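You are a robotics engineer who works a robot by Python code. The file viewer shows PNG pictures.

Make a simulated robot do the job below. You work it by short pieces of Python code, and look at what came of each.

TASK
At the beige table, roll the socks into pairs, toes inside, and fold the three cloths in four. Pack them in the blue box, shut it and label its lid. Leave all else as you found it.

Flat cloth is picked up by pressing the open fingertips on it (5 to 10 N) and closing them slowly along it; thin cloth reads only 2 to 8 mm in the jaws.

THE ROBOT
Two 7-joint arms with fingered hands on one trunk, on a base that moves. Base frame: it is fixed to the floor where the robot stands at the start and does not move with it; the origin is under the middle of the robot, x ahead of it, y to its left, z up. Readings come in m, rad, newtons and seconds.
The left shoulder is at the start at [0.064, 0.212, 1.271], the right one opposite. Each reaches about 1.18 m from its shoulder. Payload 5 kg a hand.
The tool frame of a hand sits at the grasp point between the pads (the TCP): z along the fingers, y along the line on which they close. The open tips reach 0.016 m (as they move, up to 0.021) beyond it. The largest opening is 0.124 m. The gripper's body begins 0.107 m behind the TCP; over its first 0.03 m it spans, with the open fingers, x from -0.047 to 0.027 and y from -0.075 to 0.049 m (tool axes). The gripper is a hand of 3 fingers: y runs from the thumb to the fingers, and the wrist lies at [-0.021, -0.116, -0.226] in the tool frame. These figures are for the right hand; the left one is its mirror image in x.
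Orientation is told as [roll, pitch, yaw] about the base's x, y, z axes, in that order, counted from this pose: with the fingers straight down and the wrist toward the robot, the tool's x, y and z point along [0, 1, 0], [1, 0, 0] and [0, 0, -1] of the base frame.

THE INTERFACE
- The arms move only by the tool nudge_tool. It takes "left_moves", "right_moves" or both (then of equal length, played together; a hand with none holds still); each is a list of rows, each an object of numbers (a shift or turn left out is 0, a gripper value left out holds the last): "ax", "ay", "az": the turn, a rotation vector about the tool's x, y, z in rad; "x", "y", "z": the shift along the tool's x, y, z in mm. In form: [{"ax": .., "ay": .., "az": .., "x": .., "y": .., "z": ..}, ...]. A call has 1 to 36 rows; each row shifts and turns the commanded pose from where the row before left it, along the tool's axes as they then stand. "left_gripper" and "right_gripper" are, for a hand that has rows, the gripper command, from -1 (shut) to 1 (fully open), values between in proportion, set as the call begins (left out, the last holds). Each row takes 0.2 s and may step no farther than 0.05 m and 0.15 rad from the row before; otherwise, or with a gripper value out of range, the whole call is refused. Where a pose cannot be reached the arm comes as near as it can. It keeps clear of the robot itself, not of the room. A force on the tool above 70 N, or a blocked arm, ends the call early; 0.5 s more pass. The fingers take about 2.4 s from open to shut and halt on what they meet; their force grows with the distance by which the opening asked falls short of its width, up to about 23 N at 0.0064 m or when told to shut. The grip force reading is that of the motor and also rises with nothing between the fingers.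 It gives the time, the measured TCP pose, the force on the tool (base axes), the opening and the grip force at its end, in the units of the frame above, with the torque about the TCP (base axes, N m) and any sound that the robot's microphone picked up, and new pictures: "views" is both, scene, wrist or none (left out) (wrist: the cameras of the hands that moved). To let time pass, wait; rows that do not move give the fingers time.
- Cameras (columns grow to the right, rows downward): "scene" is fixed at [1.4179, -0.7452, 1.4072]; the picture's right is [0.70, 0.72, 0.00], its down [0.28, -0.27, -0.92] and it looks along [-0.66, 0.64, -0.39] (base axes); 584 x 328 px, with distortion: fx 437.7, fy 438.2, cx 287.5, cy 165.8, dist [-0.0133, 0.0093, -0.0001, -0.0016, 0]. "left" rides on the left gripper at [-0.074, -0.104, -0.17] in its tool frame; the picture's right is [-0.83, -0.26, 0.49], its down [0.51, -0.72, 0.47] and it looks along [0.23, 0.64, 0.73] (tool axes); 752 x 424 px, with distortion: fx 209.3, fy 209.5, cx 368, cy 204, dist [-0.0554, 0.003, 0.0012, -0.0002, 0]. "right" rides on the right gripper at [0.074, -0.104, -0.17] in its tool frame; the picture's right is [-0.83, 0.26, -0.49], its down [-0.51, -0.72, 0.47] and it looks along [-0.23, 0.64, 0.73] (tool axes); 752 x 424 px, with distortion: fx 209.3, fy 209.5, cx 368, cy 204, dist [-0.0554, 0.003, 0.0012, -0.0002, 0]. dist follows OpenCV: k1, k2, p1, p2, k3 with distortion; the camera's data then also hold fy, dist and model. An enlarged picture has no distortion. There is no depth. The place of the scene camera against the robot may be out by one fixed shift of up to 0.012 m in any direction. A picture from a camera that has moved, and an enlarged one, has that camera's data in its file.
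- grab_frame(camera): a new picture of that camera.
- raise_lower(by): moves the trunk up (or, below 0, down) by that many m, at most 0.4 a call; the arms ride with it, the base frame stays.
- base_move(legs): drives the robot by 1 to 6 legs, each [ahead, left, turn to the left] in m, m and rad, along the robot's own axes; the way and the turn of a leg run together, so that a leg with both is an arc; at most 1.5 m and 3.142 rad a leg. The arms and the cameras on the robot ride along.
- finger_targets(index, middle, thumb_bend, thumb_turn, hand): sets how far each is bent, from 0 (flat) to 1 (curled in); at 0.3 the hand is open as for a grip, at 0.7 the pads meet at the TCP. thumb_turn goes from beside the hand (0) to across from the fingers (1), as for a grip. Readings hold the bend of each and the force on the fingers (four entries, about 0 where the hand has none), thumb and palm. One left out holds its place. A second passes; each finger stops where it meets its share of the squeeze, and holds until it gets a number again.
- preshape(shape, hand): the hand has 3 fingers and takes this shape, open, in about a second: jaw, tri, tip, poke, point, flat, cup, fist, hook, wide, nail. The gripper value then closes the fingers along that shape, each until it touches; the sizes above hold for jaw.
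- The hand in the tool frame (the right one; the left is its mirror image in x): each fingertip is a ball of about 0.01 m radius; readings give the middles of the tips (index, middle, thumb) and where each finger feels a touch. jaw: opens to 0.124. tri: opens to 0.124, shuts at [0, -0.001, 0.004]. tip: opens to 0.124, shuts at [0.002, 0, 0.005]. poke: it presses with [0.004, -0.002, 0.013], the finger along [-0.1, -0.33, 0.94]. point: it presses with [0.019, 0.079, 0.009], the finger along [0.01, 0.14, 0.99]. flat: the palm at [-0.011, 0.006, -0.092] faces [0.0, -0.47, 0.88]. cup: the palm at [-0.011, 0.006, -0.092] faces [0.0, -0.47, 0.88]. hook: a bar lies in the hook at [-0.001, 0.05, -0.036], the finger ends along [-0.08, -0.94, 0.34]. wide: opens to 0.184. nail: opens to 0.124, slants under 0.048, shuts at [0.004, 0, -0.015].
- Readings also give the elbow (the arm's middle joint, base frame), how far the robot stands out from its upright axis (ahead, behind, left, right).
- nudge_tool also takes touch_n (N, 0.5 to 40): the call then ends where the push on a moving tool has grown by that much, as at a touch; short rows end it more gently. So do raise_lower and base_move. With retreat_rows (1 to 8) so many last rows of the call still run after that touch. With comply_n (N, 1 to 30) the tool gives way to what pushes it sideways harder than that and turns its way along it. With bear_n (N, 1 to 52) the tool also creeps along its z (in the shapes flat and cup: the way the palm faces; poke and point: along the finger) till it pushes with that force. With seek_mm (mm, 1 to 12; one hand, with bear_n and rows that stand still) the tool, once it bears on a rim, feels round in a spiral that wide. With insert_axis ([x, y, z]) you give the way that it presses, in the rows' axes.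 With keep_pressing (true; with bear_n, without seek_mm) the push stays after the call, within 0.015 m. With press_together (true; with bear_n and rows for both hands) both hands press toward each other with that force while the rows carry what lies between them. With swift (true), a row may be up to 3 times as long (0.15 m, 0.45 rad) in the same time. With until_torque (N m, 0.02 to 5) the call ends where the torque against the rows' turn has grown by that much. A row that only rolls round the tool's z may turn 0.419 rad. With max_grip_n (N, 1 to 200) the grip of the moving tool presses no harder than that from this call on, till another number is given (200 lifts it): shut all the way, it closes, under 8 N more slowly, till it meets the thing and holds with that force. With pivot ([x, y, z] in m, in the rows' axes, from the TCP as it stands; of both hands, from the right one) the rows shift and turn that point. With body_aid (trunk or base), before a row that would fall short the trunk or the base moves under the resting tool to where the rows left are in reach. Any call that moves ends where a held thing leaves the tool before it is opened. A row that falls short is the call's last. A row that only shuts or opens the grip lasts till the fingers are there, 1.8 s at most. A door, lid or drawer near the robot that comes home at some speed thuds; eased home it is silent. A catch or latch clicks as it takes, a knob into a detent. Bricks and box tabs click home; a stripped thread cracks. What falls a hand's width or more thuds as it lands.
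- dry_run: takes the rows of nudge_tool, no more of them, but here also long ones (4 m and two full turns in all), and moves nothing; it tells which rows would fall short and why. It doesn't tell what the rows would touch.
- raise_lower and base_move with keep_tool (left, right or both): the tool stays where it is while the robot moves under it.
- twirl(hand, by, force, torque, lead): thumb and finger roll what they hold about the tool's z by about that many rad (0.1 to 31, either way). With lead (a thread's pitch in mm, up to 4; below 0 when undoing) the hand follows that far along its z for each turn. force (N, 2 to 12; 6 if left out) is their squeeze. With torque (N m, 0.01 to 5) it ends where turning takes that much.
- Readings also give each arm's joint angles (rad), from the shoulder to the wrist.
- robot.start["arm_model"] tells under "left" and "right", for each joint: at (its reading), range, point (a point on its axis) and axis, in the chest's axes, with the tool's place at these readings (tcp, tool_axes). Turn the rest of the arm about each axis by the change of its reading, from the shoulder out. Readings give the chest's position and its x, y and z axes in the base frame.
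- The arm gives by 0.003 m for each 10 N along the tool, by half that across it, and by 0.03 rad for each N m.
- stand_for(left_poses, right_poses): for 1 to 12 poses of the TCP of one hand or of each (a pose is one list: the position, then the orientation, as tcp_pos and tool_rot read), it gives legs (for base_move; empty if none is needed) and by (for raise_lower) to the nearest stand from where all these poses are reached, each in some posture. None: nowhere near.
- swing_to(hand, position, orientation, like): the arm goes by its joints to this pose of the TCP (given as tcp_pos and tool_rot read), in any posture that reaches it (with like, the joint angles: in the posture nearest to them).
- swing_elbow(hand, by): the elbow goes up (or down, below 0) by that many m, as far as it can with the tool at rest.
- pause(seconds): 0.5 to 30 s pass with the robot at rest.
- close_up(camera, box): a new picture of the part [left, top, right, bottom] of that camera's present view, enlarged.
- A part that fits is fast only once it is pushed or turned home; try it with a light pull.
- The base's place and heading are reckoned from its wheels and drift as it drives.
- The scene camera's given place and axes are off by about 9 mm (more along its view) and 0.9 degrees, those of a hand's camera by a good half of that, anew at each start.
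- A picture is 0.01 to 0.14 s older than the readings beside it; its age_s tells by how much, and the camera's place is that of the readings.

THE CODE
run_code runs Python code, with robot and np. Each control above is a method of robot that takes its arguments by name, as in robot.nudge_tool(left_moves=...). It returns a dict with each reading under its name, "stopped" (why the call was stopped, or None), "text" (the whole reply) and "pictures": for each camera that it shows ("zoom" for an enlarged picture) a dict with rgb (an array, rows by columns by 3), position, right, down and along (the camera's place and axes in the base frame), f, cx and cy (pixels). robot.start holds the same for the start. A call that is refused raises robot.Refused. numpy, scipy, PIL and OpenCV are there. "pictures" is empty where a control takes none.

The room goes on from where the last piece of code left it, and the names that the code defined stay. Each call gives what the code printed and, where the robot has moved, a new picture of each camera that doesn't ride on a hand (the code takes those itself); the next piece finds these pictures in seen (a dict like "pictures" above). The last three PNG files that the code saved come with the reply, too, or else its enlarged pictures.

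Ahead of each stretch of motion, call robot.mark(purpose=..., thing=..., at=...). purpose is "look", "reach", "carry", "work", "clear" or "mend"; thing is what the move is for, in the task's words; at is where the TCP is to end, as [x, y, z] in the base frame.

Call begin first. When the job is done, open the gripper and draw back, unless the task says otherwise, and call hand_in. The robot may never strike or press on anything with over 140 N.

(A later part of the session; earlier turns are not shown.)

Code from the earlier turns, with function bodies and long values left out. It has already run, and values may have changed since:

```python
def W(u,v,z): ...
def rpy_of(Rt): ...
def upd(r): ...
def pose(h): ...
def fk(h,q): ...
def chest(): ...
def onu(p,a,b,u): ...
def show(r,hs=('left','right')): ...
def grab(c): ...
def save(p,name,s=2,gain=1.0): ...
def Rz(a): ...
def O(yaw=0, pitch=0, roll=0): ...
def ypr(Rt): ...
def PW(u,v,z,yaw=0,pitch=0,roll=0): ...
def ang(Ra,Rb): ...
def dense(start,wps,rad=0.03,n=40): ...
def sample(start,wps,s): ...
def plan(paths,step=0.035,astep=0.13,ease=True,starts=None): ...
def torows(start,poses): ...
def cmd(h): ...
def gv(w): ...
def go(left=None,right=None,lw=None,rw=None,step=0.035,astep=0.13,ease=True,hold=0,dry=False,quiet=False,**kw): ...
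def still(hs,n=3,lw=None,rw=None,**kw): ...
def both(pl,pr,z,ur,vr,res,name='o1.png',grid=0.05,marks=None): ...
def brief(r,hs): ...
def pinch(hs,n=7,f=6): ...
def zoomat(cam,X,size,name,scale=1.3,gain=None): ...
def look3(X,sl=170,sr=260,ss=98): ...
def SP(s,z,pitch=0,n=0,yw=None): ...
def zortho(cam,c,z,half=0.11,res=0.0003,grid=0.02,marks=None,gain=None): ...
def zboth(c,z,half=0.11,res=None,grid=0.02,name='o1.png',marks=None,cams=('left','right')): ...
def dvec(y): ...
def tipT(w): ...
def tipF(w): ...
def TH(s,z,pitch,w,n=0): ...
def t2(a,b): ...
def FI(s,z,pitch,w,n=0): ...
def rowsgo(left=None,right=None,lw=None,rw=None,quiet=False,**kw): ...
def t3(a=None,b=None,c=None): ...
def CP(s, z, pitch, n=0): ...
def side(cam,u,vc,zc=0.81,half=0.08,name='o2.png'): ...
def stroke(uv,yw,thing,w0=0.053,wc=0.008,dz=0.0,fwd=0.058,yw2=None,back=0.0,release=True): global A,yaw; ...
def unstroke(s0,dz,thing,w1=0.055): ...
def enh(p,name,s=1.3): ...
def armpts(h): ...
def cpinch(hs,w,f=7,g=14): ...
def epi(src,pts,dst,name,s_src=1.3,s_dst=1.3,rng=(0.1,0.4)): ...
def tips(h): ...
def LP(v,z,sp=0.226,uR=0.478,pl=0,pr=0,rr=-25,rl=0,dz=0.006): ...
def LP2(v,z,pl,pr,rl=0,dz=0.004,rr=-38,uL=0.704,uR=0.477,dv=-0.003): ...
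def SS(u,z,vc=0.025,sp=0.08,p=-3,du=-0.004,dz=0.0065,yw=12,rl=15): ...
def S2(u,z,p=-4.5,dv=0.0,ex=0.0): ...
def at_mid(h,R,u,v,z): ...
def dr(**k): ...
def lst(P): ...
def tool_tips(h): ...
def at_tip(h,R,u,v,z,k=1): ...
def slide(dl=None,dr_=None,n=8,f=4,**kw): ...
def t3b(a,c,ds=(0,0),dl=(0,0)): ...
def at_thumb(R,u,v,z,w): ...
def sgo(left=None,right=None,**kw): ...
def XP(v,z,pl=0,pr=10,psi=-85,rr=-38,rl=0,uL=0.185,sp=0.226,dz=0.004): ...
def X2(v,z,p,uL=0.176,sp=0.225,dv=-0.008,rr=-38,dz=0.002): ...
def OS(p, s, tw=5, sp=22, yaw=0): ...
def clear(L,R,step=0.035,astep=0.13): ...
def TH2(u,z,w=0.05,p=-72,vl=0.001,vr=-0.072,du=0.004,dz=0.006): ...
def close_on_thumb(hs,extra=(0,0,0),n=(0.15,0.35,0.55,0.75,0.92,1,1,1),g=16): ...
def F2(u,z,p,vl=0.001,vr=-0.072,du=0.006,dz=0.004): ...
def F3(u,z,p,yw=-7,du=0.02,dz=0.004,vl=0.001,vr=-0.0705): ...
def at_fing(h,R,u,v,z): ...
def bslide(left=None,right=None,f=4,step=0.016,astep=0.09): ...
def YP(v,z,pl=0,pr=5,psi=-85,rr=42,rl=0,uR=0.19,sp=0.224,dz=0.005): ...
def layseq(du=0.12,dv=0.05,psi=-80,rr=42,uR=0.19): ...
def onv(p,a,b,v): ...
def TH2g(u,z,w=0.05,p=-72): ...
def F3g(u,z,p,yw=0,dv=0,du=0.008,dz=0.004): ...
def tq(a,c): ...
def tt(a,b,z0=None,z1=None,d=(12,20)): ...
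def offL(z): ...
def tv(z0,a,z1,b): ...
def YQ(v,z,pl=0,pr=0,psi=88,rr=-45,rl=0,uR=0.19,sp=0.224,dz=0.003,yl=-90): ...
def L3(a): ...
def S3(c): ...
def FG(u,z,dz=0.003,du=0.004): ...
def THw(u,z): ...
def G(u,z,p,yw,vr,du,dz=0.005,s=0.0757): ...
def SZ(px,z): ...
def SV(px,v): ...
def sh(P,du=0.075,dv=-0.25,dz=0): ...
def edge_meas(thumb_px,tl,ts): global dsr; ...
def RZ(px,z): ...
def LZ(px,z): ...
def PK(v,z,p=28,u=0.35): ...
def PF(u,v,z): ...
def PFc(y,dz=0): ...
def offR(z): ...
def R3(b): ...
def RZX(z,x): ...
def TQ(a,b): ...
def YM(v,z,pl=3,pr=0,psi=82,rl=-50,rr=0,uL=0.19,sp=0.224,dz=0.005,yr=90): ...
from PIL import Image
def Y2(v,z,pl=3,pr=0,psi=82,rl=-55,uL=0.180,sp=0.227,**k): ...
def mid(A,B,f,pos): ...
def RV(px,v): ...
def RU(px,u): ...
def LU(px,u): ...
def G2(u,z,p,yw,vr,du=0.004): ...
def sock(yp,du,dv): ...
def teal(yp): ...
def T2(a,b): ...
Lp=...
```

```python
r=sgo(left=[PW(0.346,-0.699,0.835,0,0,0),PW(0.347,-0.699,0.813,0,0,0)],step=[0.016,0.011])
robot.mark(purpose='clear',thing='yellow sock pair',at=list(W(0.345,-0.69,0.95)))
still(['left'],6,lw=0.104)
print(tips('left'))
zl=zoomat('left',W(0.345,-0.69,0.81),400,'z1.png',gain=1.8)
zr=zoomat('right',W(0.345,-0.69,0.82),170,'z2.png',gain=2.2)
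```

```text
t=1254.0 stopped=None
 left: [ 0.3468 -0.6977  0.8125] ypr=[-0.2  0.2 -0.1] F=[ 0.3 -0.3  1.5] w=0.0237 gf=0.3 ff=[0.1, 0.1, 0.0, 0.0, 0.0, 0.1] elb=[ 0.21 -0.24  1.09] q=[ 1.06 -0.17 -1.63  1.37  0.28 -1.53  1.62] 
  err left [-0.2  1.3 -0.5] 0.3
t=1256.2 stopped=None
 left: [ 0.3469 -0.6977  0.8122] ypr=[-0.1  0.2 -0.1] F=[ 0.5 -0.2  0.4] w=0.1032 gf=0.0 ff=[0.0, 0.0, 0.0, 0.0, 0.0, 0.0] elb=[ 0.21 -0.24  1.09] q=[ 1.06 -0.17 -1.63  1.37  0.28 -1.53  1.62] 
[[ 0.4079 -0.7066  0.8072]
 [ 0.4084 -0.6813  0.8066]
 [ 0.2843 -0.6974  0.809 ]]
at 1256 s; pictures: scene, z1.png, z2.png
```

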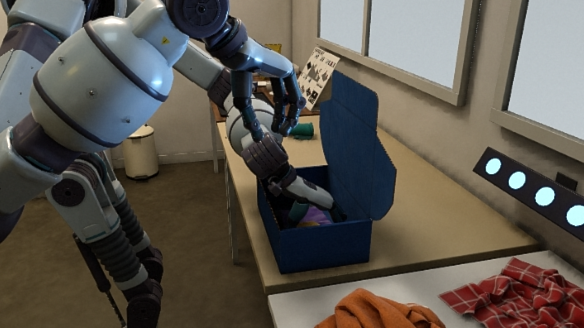

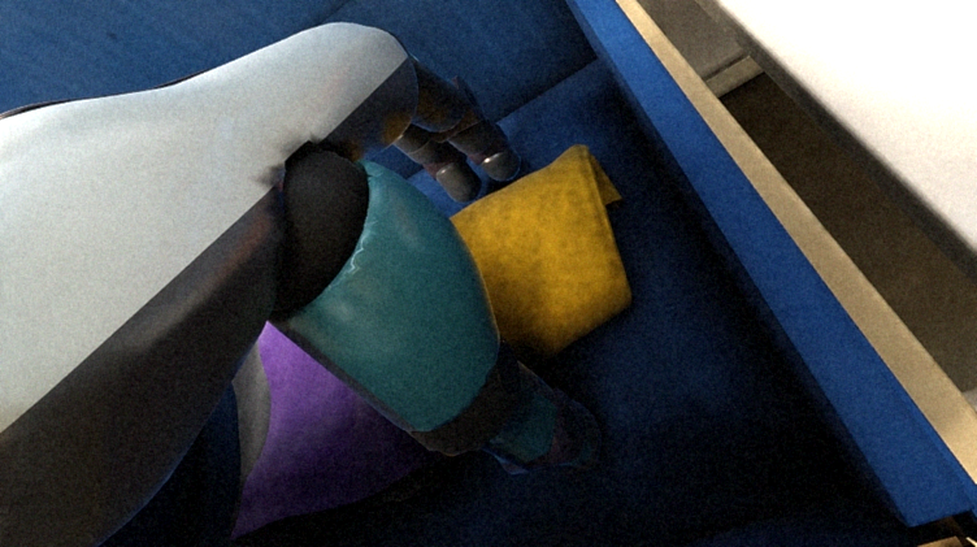

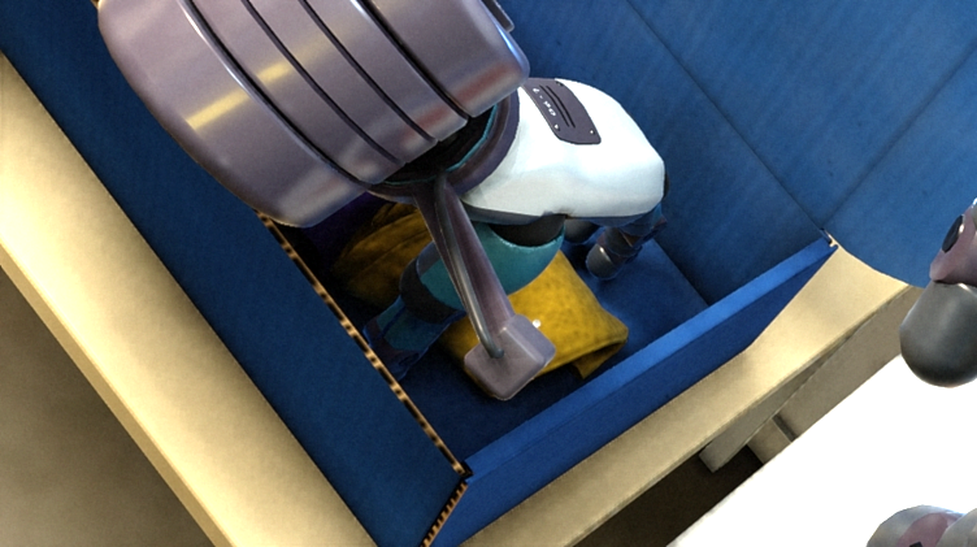

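```python
robot.mark(purpose='reach',thing='teal sock pair',at=list(W(0.545,0.16,0.81)))
Lp=[PW(0.343,-0.697,0.875,0,0,0),PW(0.335,-0.68,0.945,-3,0,0),PW(0.31,-0.35,0.99,-35,0,0),PW(0.37,-0.05,0.98,-72,0,0),PW(0.53,0.13,0.915,-98,0,0)]
print(dr(left=Lp+[PW(0.545,0.16,0.81,-105,0,0)]))
r=sgo(left=Lp,step=[0.022,0.03,0.045,0.045,0.04])
Image.fromarray(zortho('left',(0.54,0.16),0.81,0.12,0.0003,gain=1.3)).save('o1.png')
zl=zoomat('left',W(0.54,0.16,0.81),300,'z1.png',gain=1.3)
zr=zoomat('right',W(0.345,-0.64,0.82),200,'z2.png',gain=2.2)
```

```text
34 rows: every row is in reach
t=1262.1 stopped=None
 left: [0.5279 0.1292 0.9191] ypr=[-98.    0.1   0. ] F=[-0.5  0.2 -0.2] w=0.1032 gf=0.1 ff=[0.0, 0.0, 0.0, 0.1, 0.1, 0.0] elb=[0.14 0.25 1.27] q=[ 1.37  0.94 -1.49  1.03  2.16 -1.37 -1.77] 
  err left [-2.1 -0.8  4.1] 0.1
at 1262 s; pictures: scene, o1.png, z1.png, z2.png
```

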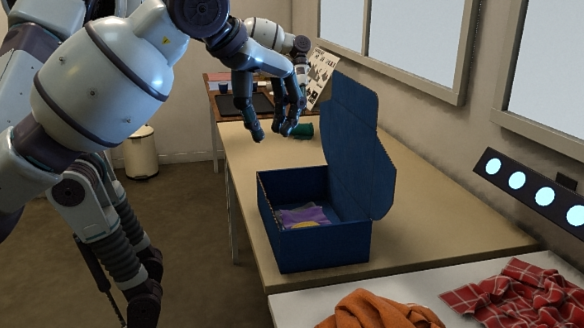

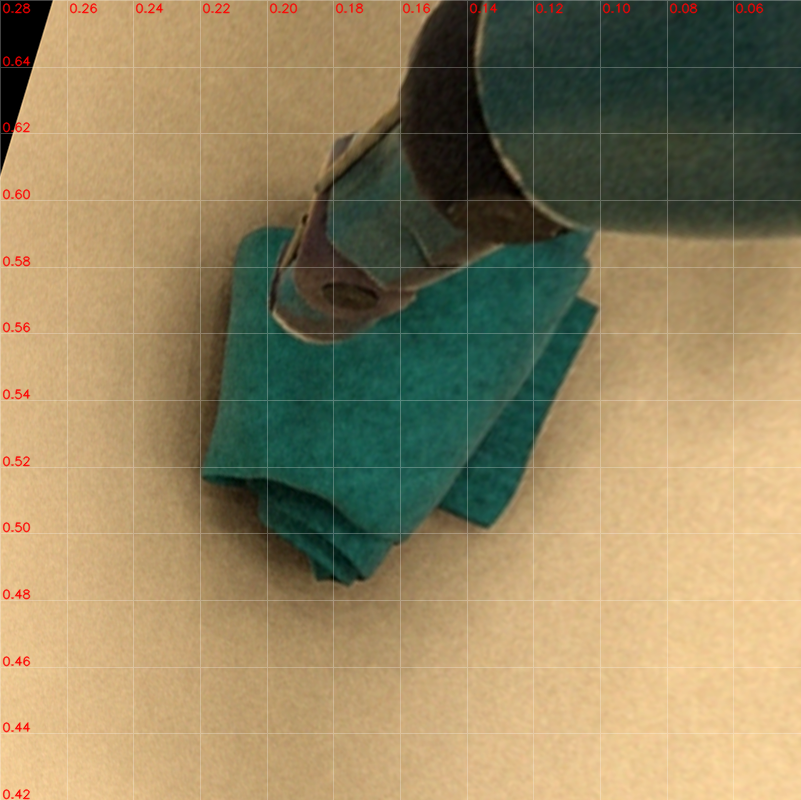

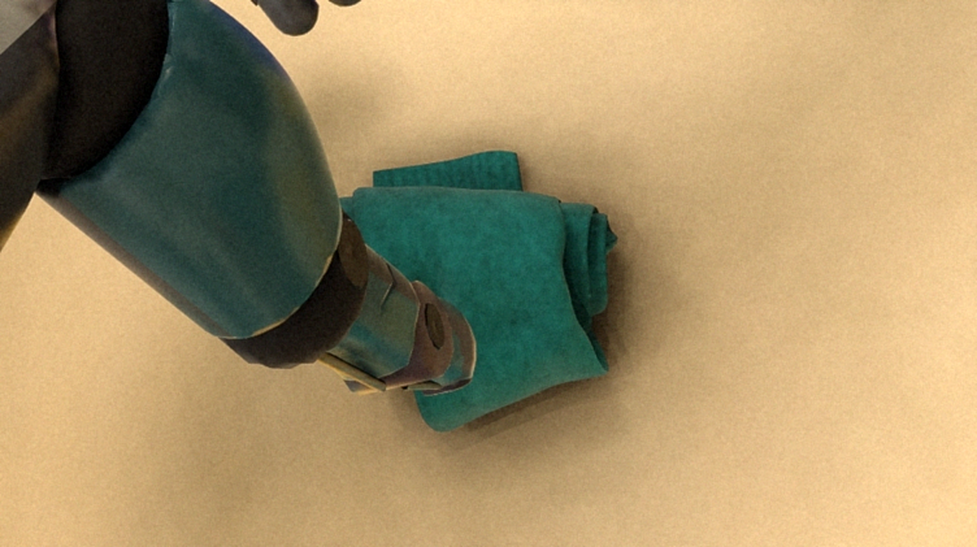

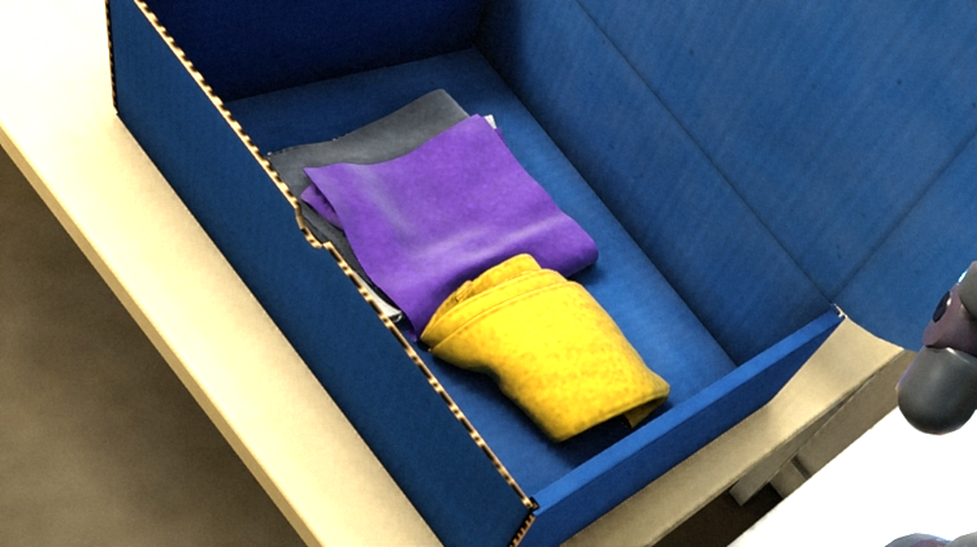

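```python
Lp=[PW(0.544,0.16,0.865,-110,0,0),PW(0.5445,0.1635,0.835,-111,0,0),PW(0.5445,0.1635,0.807,-111,0,0)]
r=sgo(left=Lp,lw=0.124,step=[0.022,0.016,0.014])
print(tips('left'))
Image.fromarray(zortho('left',(0.54,0.16),0.80,0.12,0.0003,gain=1.5)).save('o1.png')
zl=zoomat('left',W(0.54,0.16,0.81),400,'z1.png',gain=1.4)
zr=zoomat('right',W(0.54,0.15,0.81),70,'z2.png',gain=1.3)
```

```text
t=1264.1 stopped=None
 left: [0.5446 0.1636 0.8075] ypr=[-110.9    0.1    0.1] F=[-0.8  0.3 -0.1] w=0.1173 gf=0.0 ff=[0.1, 0.0, 0.0, 0.1, 0.0, 0.1] elb=[0.22 0.13 1.2 ] q=[ 1.27  0.62 -1.46  0.41  2.09 -1.58 -2.28] 
  err left [0.1 0.1 0.5] 0.2
[[0.5109 0.1003 0.8036]
 [0.5346 0.0921 0.8028]
 [0.5709 0.2307 0.805 ]]
at 1267 s; pictures: scene, o1.png, z1.png, z2.png
```

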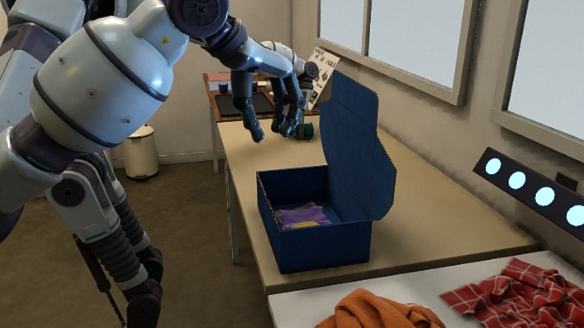

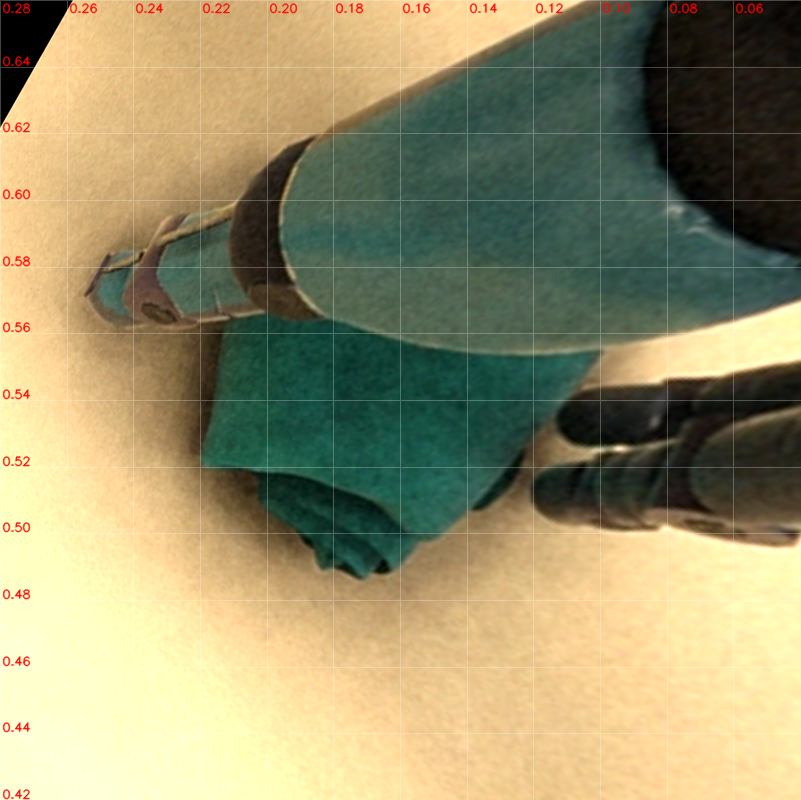

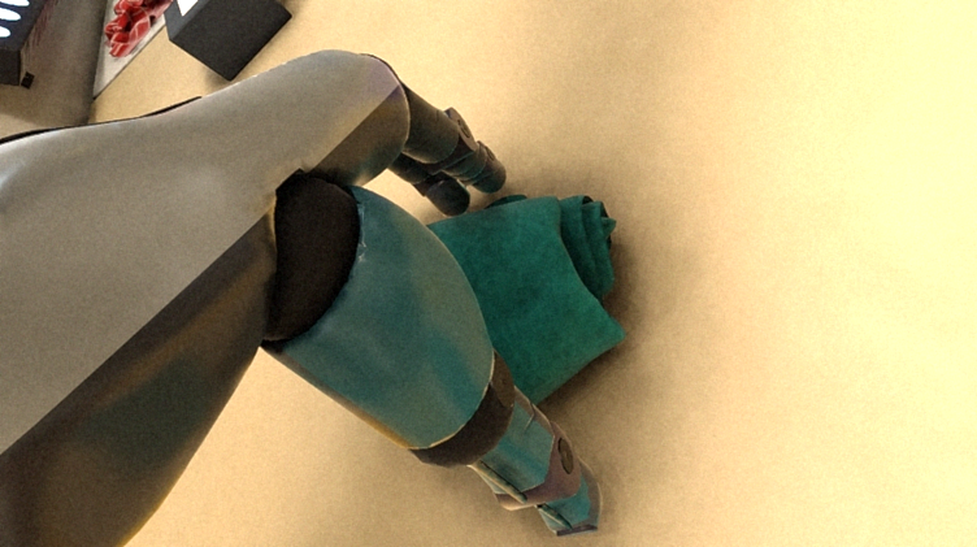

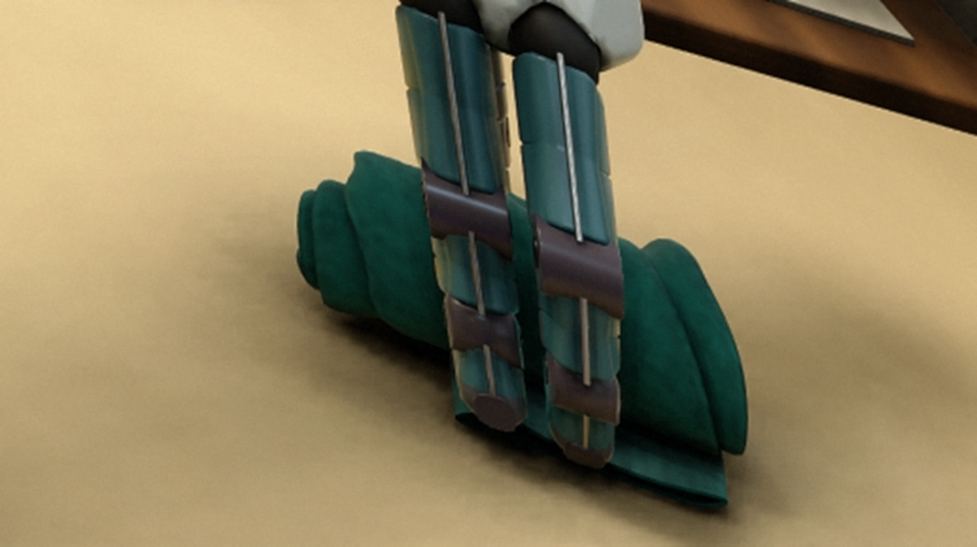

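```python
robot.mark(purpose='work',thing='teal sock pair',at=list(W(0.5445,0.1635,0.807)))
still(['left'],9,lw=0.034,max_grip_n=5)
print(tips('left'))
zl=zoomat('left',W(0.54,0.16,0.81),300,'z1.png',gain=1.5)
zr=zoomat('right',W(0.54,0.15,0.81),70,'z2.png',gain=1.5)
```

```text
t=1270.2 stopped=None
 left: [0.5445 0.1636 0.8075] ypr=[-110.9    0.2    0. ] F=[-0.6  0.1  0.3] w=0.0311 gf=1.1 ff=[0.1, 0.1, 0.1, 0.0, 0.0, 0.1] elb=[0.22 0.13 1.2 ] q=[ 1.27  0.63 -1.46  0.41  2.09 -1.58 -2.27] 
[[0.5273 0.1452 0.8035]
 [0.55   0.1354 0.8031]
 [0.5537 0.1874 0.8047]]
at 1270 s; pictures: scene, z1.png, z2.png
```

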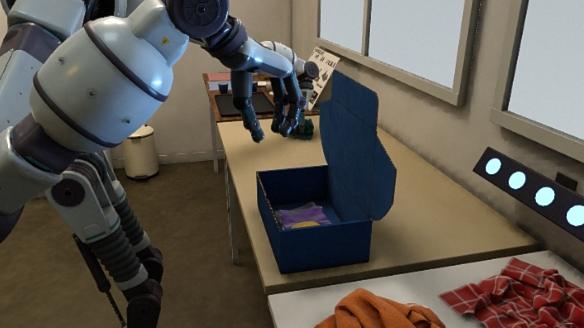

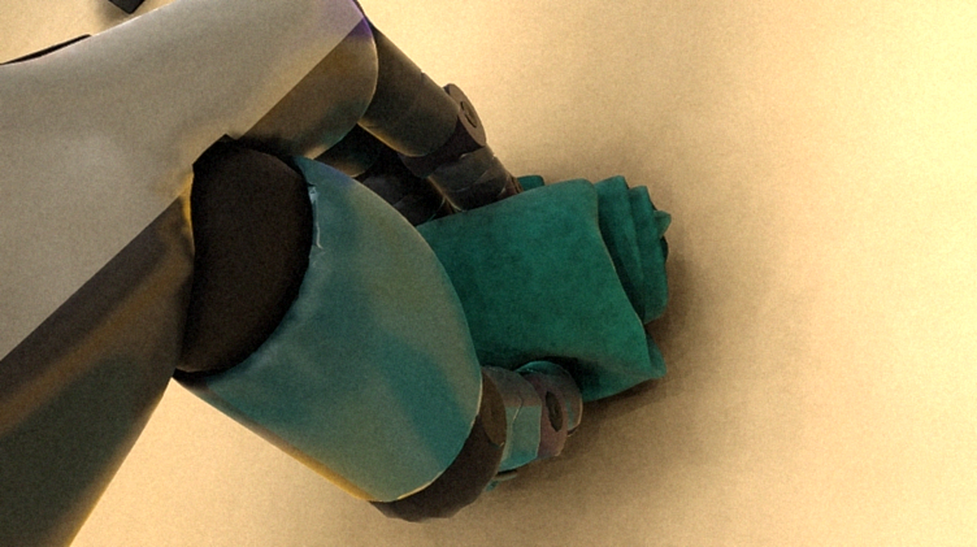

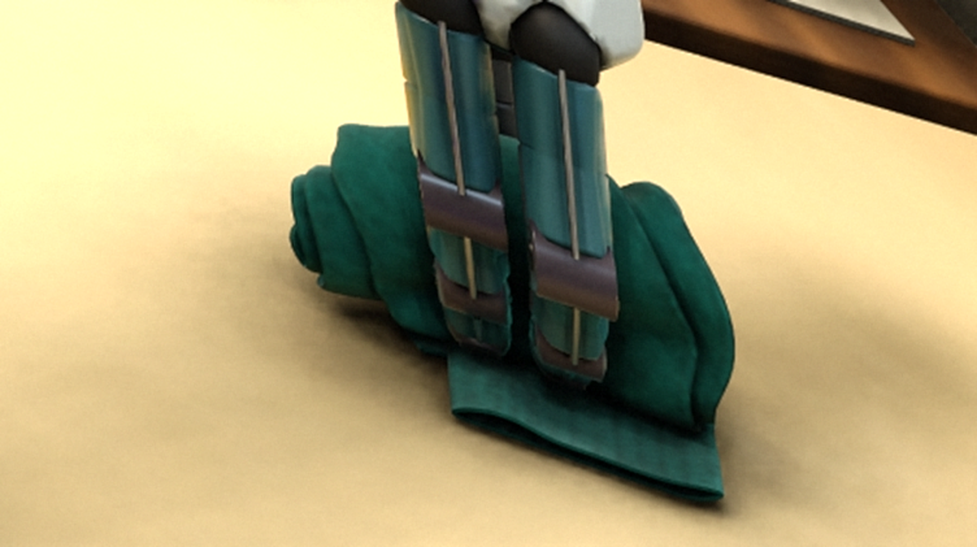

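```python
still(['left'],2,lw=0.026,max_grip_n=4)
robot.mark(purpose='carry',thing='teal sock pair',at=list(W(0.35,-0.555,0.85)))
r=sgo(left=[PW(0.541,0.157,0.84,-110,0,0),PW(0.52,0.125,0.92,-105,0,0),PW(0.45,0.03,0.99,-97,0,0)],step=[0.014,0.025,0.03])
zl=zoomat('left',W(0.45,0.03,0.98),300,'z1.png',gain=1.5)
zr=zoomat('right',W(0.45,0.03,0.965),90,'z2.png',gain=1.6)
zs=zoomat('scene',W(0.45,0.03,0.96),90,'z3.png',1.7,gain=1.6)
```

```text
t=1271.2 stopped=None
 left: [0.5445 0.1636 0.8076] ypr=[-110.9    0.2    0. ] F=[-0.6  0.2  0.7] w=0.0278 gf=3.8 ff=[0.0, 0.0, 0.1, 0.0, 0.0, 0.0] elb=[0.22 0.13 1.2 ] q=[ 1.27  0.63 -1.46  0.41  2.09 -1.58 -2.27] 
t=1274.2 stopped=None
 left: [0.4497 0.0302 0.9888] ypr=[-97.1  -0.1   0. ] F=[-0.5  0.1 -0.3] w=0.0222 gf=1.0 ff=[0.0, 0.0, 0.1, 0.0, 0.0, 0.0] elb=[0.08 0.3  1.3 ] q=[ 1.42  1.12 -1.49  1.55  2.1  -1.23 -1.44] 
  err left [-0.3  0.2 -1.2] 0.1
at 1275 s; pictures: scene, z1.png, z2.png, z3.png
```

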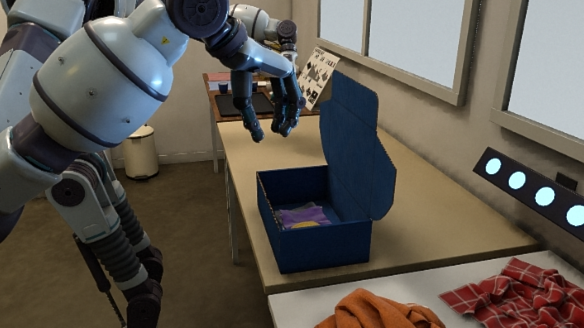

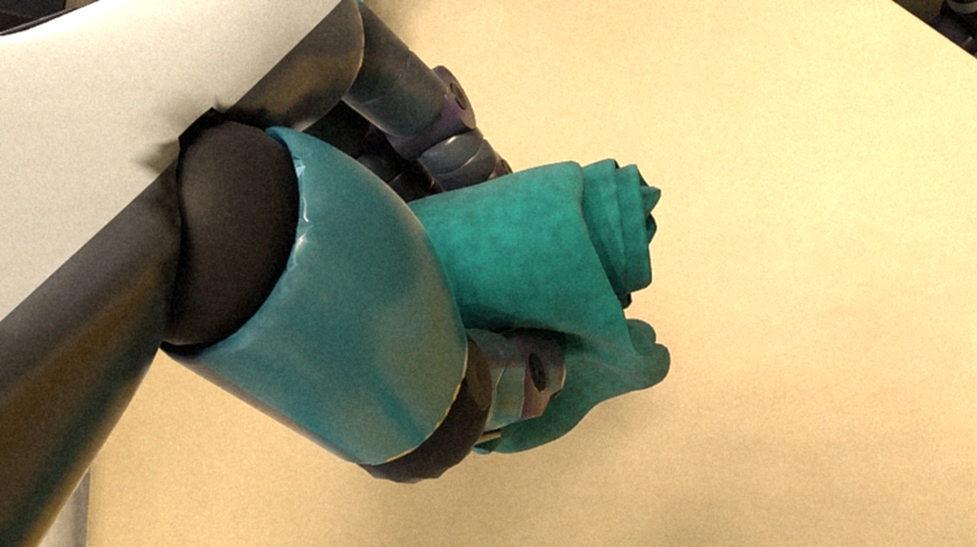

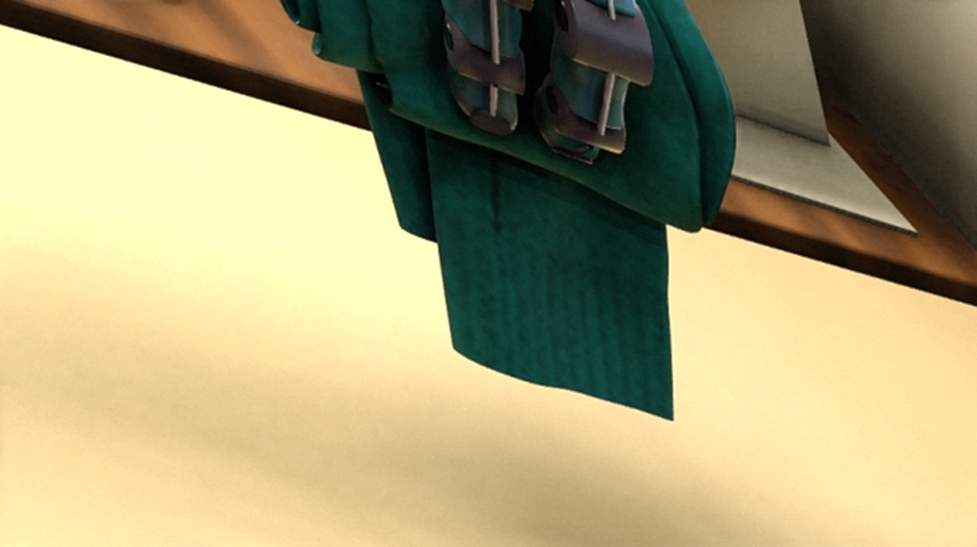

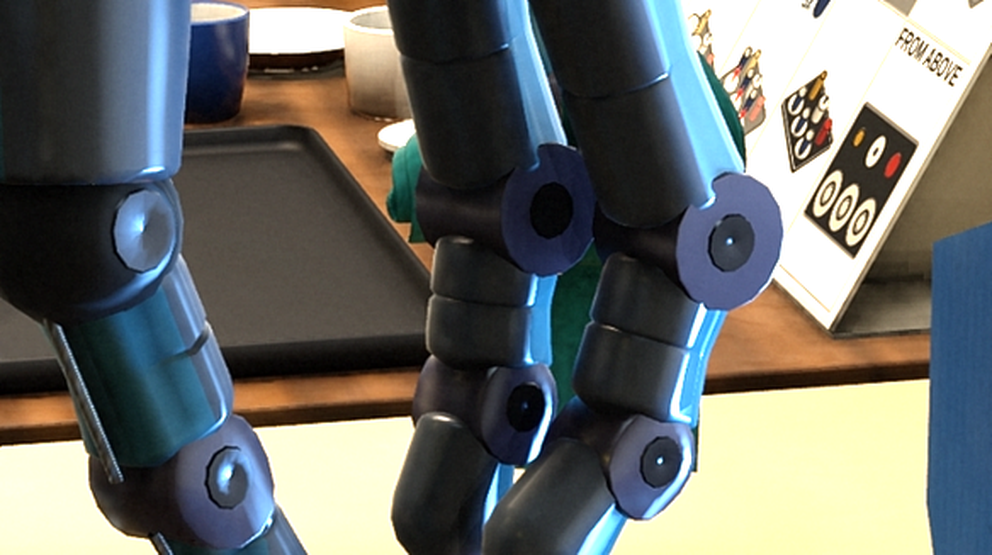

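```python
Lp=[PW(0.345,-0.18,1.03,-90,0,0),PW(0.34,-0.50,1.03,-90,0,0),PW(0.349,-0.625,0.99,-90,0,0),PW(0.35,-0.642,0.925,-90,0,0)]
print(dr(left=Lp+[PW(0.35,-0.56,0.84,-90,0,0)]))
r=sgo(left=Lp,step=[0.04,0.042,0.03,0.02])
zl=zoomat('left',W(0.35,-0.62,0.87),340,'z1.png',gain=1.9)
zr=zoomat('right',W(0.35,-0.62,0.87),190,'z2.png',gain=2.2)
zs=zoomat('scene',W(0.37,-0.62,0.87),130,'z3.png',1.7,gain=2.2)
```

```text
27 rows: every row is in reach
t=1279.7 stopped=None
 left: [ 0.351  -0.6413  0.9244] ypr=[-89.7   0.1  -0.2] F=[-0.6  0.  -0.4] w=0.0222 gf=0.6 ff=[0.0, 0.0, 0.0, 0.1, 0.0, 0.0] elb=[ 0.3  -0.09  1.23] q=[ 1.41  0.12 -1.68  1.57  1.34 -0.78 -0.11] 
  err left [ 1.   0.7 -0.6] 0.4
at 1280 s; pictures: scene, z1.png, z2.png, z3.png
```

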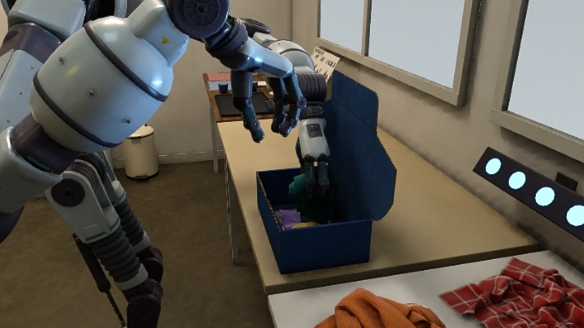

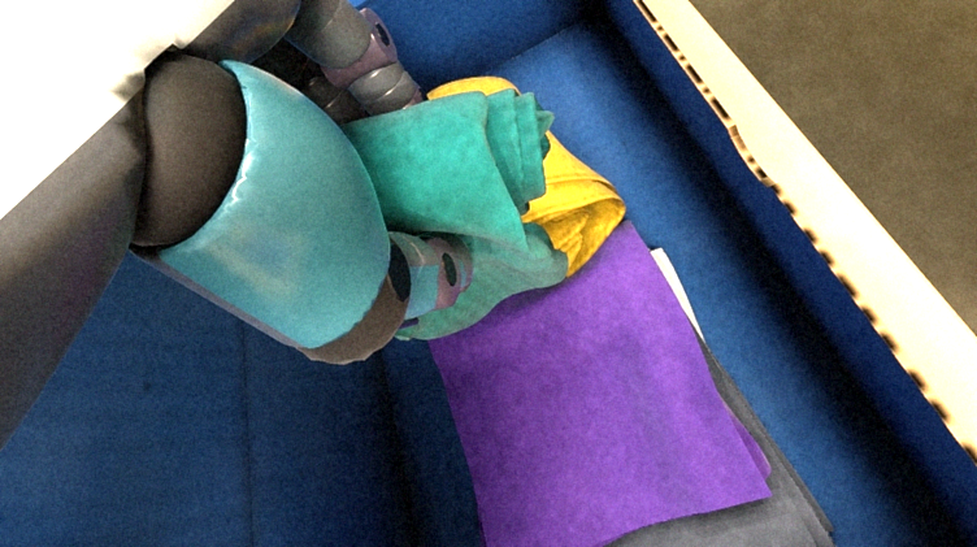

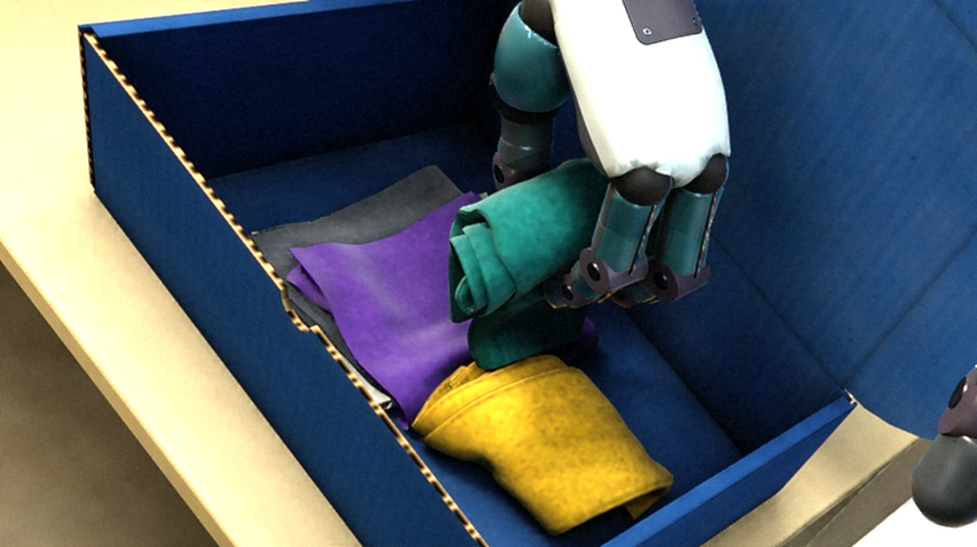

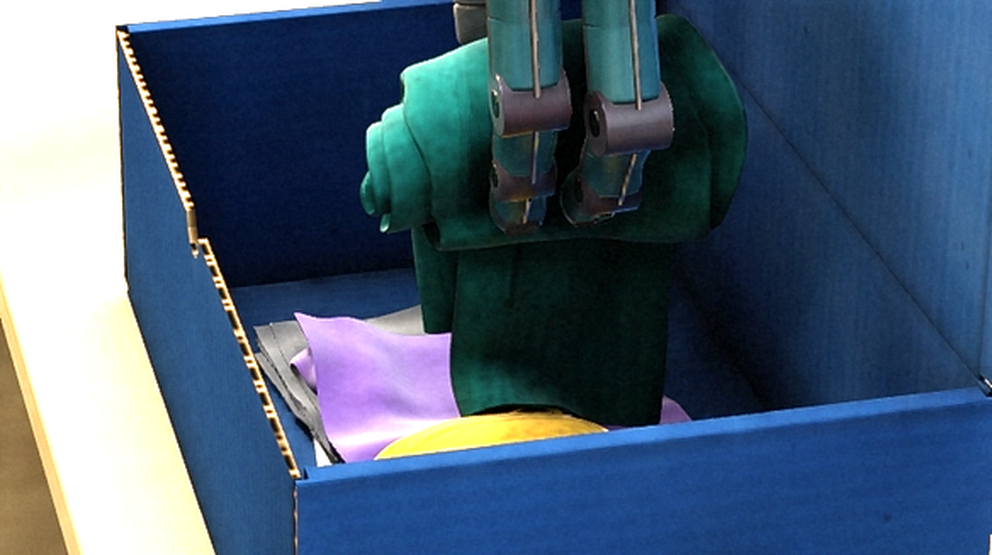

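```python
Lp=[PW(0.35,-0.624,0.906,-90,0,0),PW(0.35,-0.597,0.883,-90,0,0),PW(0.35,-0.574,0.861,-90,0,0),PW(0.35,-0.562,0.845,-90,0,0)]
r=sgo(left=Lp,step=0.014)
zl=zoomat('left',W(0.35,-0.57,0.84),340,'z1.png',gain=1.9)
zr=zoomat('right',W(0.35,-0.58,0.84),150,'z2.png',gain=2.5)
zs=zoomat('scene',W(0.37,-0.58,0.85),110,'z3.png',1.7,gain=2.4)
```

```text
t=1282.6 stopped=None
 left: [ 0.3512 -0.562   0.8452] ypr=[-90.2   0.   -0.1] F=[-0.4 -0.  -0.5] w=0.0222 gf=0.4 ff=[0.0, 0.1, 0.0, 0.0, 0.1, 0.0] elb=[ 0.28 -0.03  1.19] q=[ 1.34  0.26 -1.75  1.61  1.32 -0.69 -0.22] 
  err left [ 1.2 -0.   0.2] 0.2
at 1283 s; pictures: scene, z1.png, z2.png, z3.png
```

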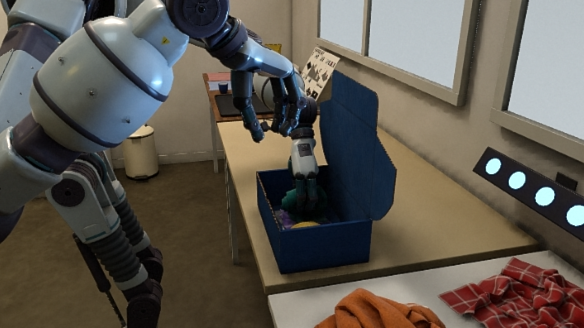

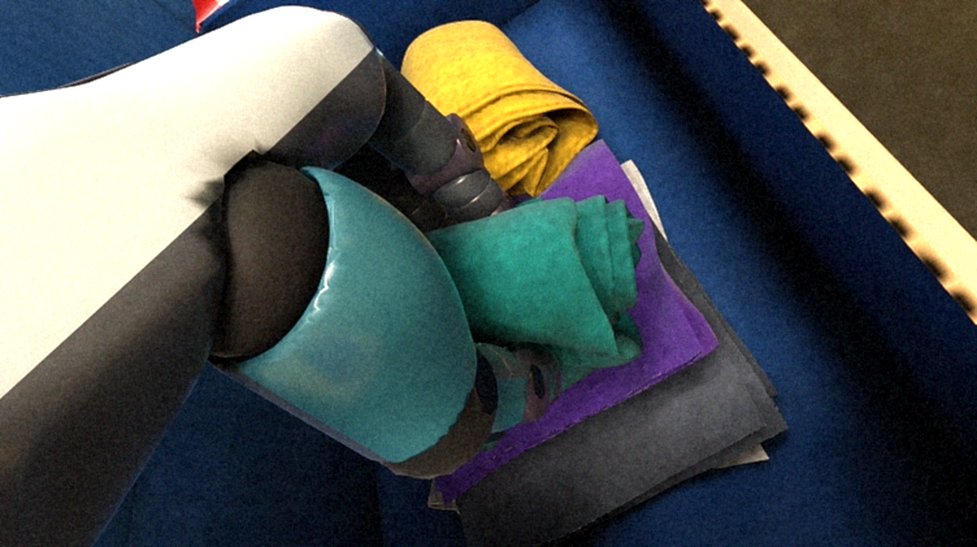

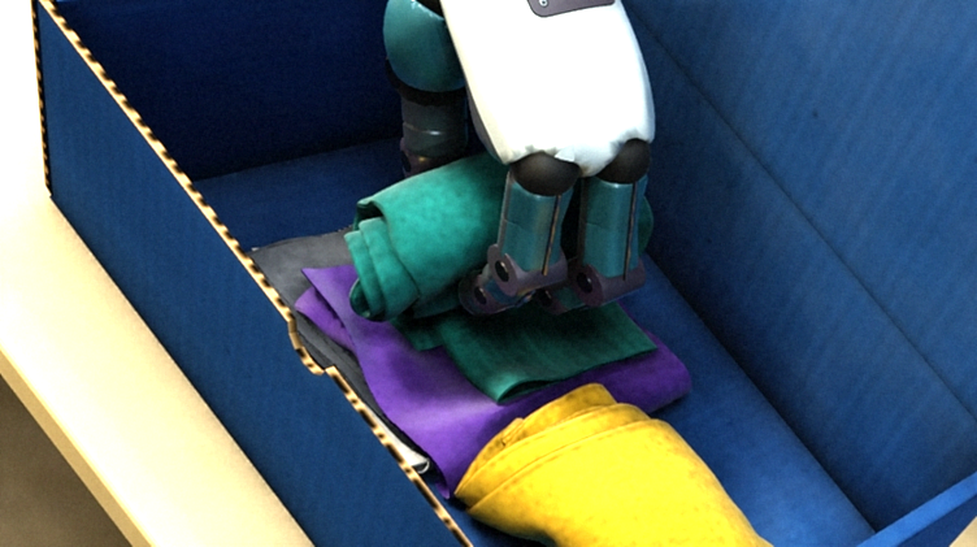

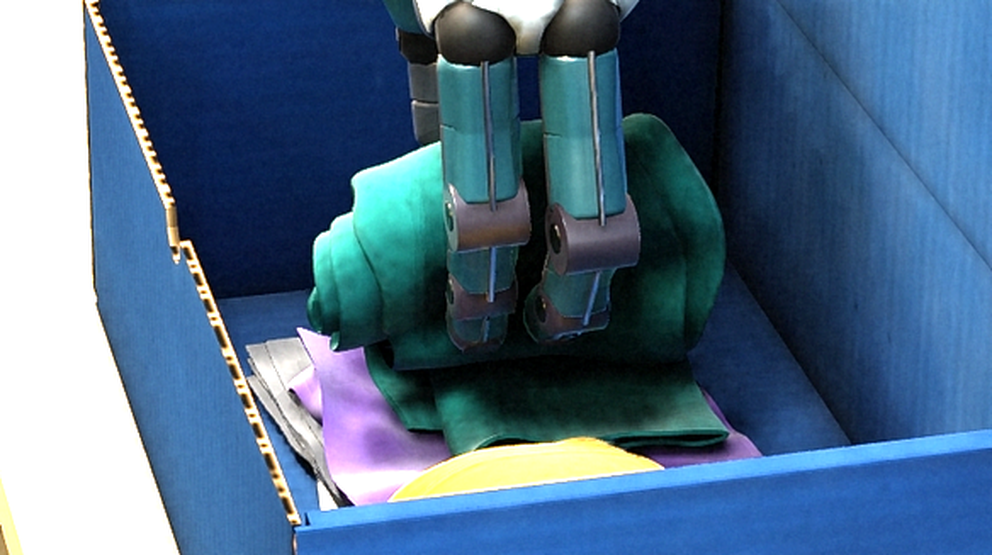

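```python
r=sgo(left=[PW(0.35,-0.566,0.838,-90,13,0),PW(0.35,-0.573,0.835,-90,26,0)],step=0.01,astep=0.1)
robot.mark(purpose='clear',thing='teal sock pair',at=list(W(0.345,-0.56,0.96)))
P=[PW(0.35,v,z,-90,p,0) for v,z,p in [(-0.573,0.837,25),(-0.573,0.841,23),(-0.572,0.845,21),(-0.571,0.85,19),(-0.570,0.855,17),(-0.569,0.86,15),(-0.568,0.865,13),(-0.567,0.87,12)]]
r=rowsgo(left=P,lw=0.095)
print(tips('left'))
zl=zoomat('left',W(0.35,-0.58,0.84),340,'z1.png',gain=1.9)
zr=zoomat('right',W(0.35,-0.58,0.84),150,'z2.png',gain=2.5)
zs=zoomat('scene',W(0.37,-0.58,0.85),110,'z3.png',1.7,gain=2.4)
```

```text
t=1284.4 stopped=None
 left: [ 0.3499 -0.5728  0.8355] ypr=[-90.   25.9   0.3] F=[-0.8  0.2 -0.3] w=0.0222 gf=0.1 ff=[0.0, 0.1, 0.0, 0.0, 0.0, 0.1] elb=[ 0.3  -0.15  1.23] q=[ 1.44 -0.   -1.86  1.41  1.35 -1.06 -0.09] 
  err left [-0.1  0.2  0.5] 0.3
t=1286.5 stopped=None
 left: [ 0.3501 -0.567   0.8695] ypr=[-89.9  12.    0.2] F=[-0.6  0.6  0.1] w=0.0958 gf=0.0 ff=[0.0, 0.0, 0.1, 0.0, 0.1, 0.0] elb=[ 0.3  -0.08  1.23] q=[ 1.43  0.16 -1.78  1.58  1.32 -0.89 -0.1 ] 
[[ 0.3416 -0.6216  0.8528]
 [ 0.3654 -0.6218  0.8523]
 [ 0.3501 -0.5082  0.8788]]
at 1286 s; pictures: scene, z1.png, z2.png, z3.png
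```

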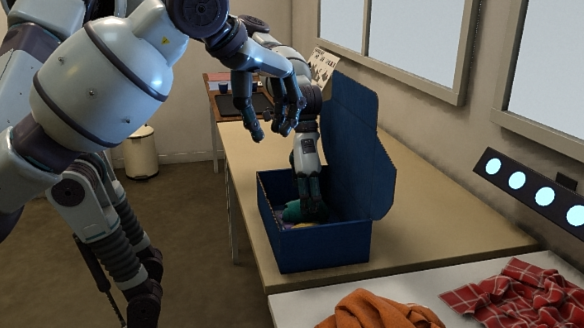

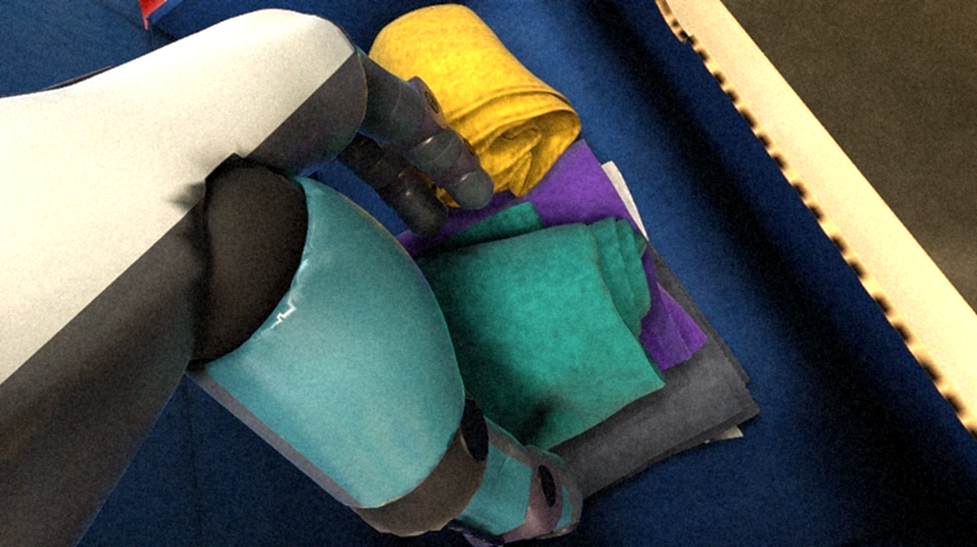

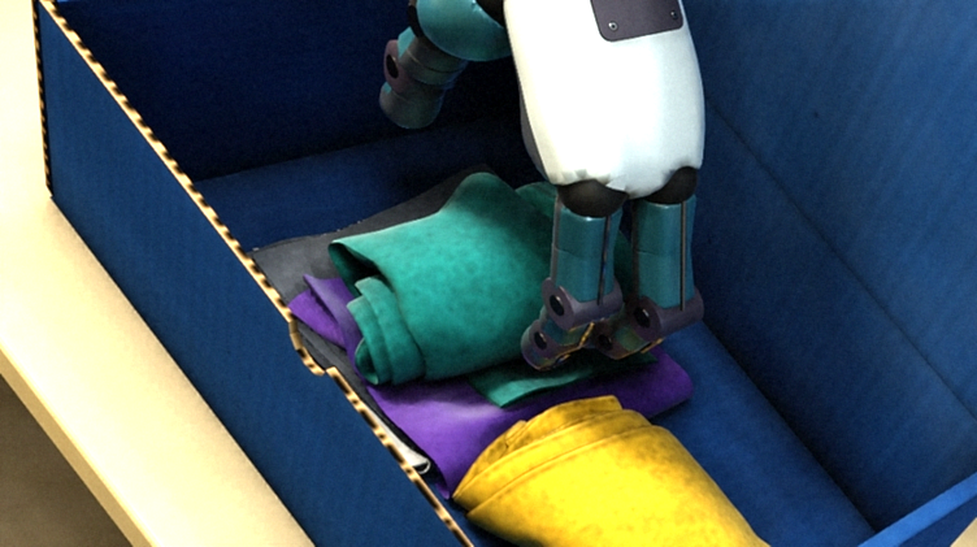

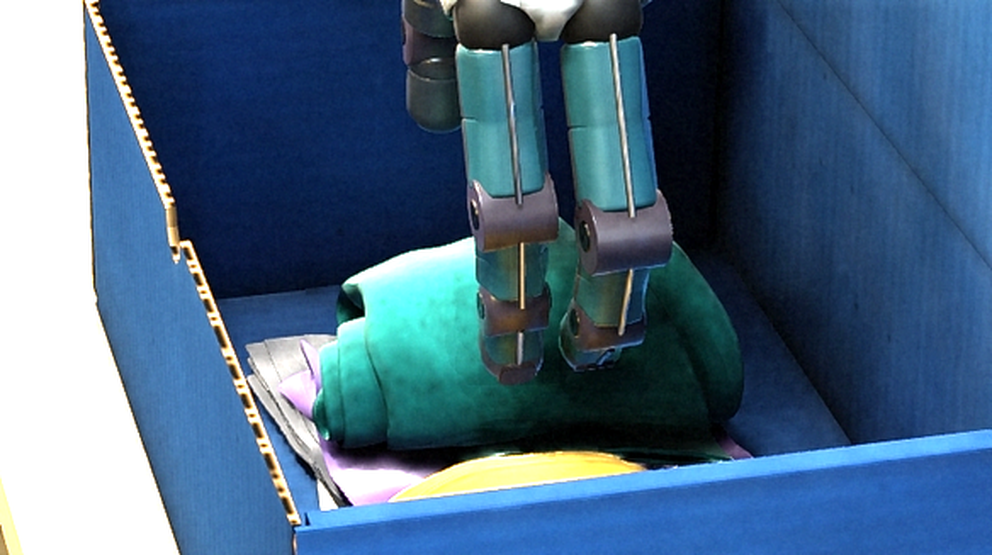

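```python
r=sgo(left=[PW(0.347,-0.565,0.92,-88,6,0),PW(0.31,-0.50,0.99,-65,-12,-5),PW(0.24,-0.36,1.03,-35,-30,-20)],step=[0.022,0.032,0.035])
for c in ['scene','left','right']:
    p=grab(c); globals()['P_'+c]=p
    save(p,f'c_{c}.png',1.7 if c!='scene' else 2.0,1.6)
```

```text
t=1289.3 stopped=None
 left: [ 0.2403 -0.3604  1.0314] ypr=[-35.1 -29.9 -19.8] F=[ 0.4  0.1 -0.5] w=0.0958 gf=0.1 ff=[0.2, 0.1, 0.0, 0.0, 0.2, 0.1] elb=[0.01 0.26 1.13] q=[ 0.7   0.98 -1.18  2.49  0.1  -0.64  1.14] 
  err left [ 0.3 -0.4  1.4] 0.2
at 1289 s; pictures: scene, c_scene.png, c_left.png, c_right.png
```

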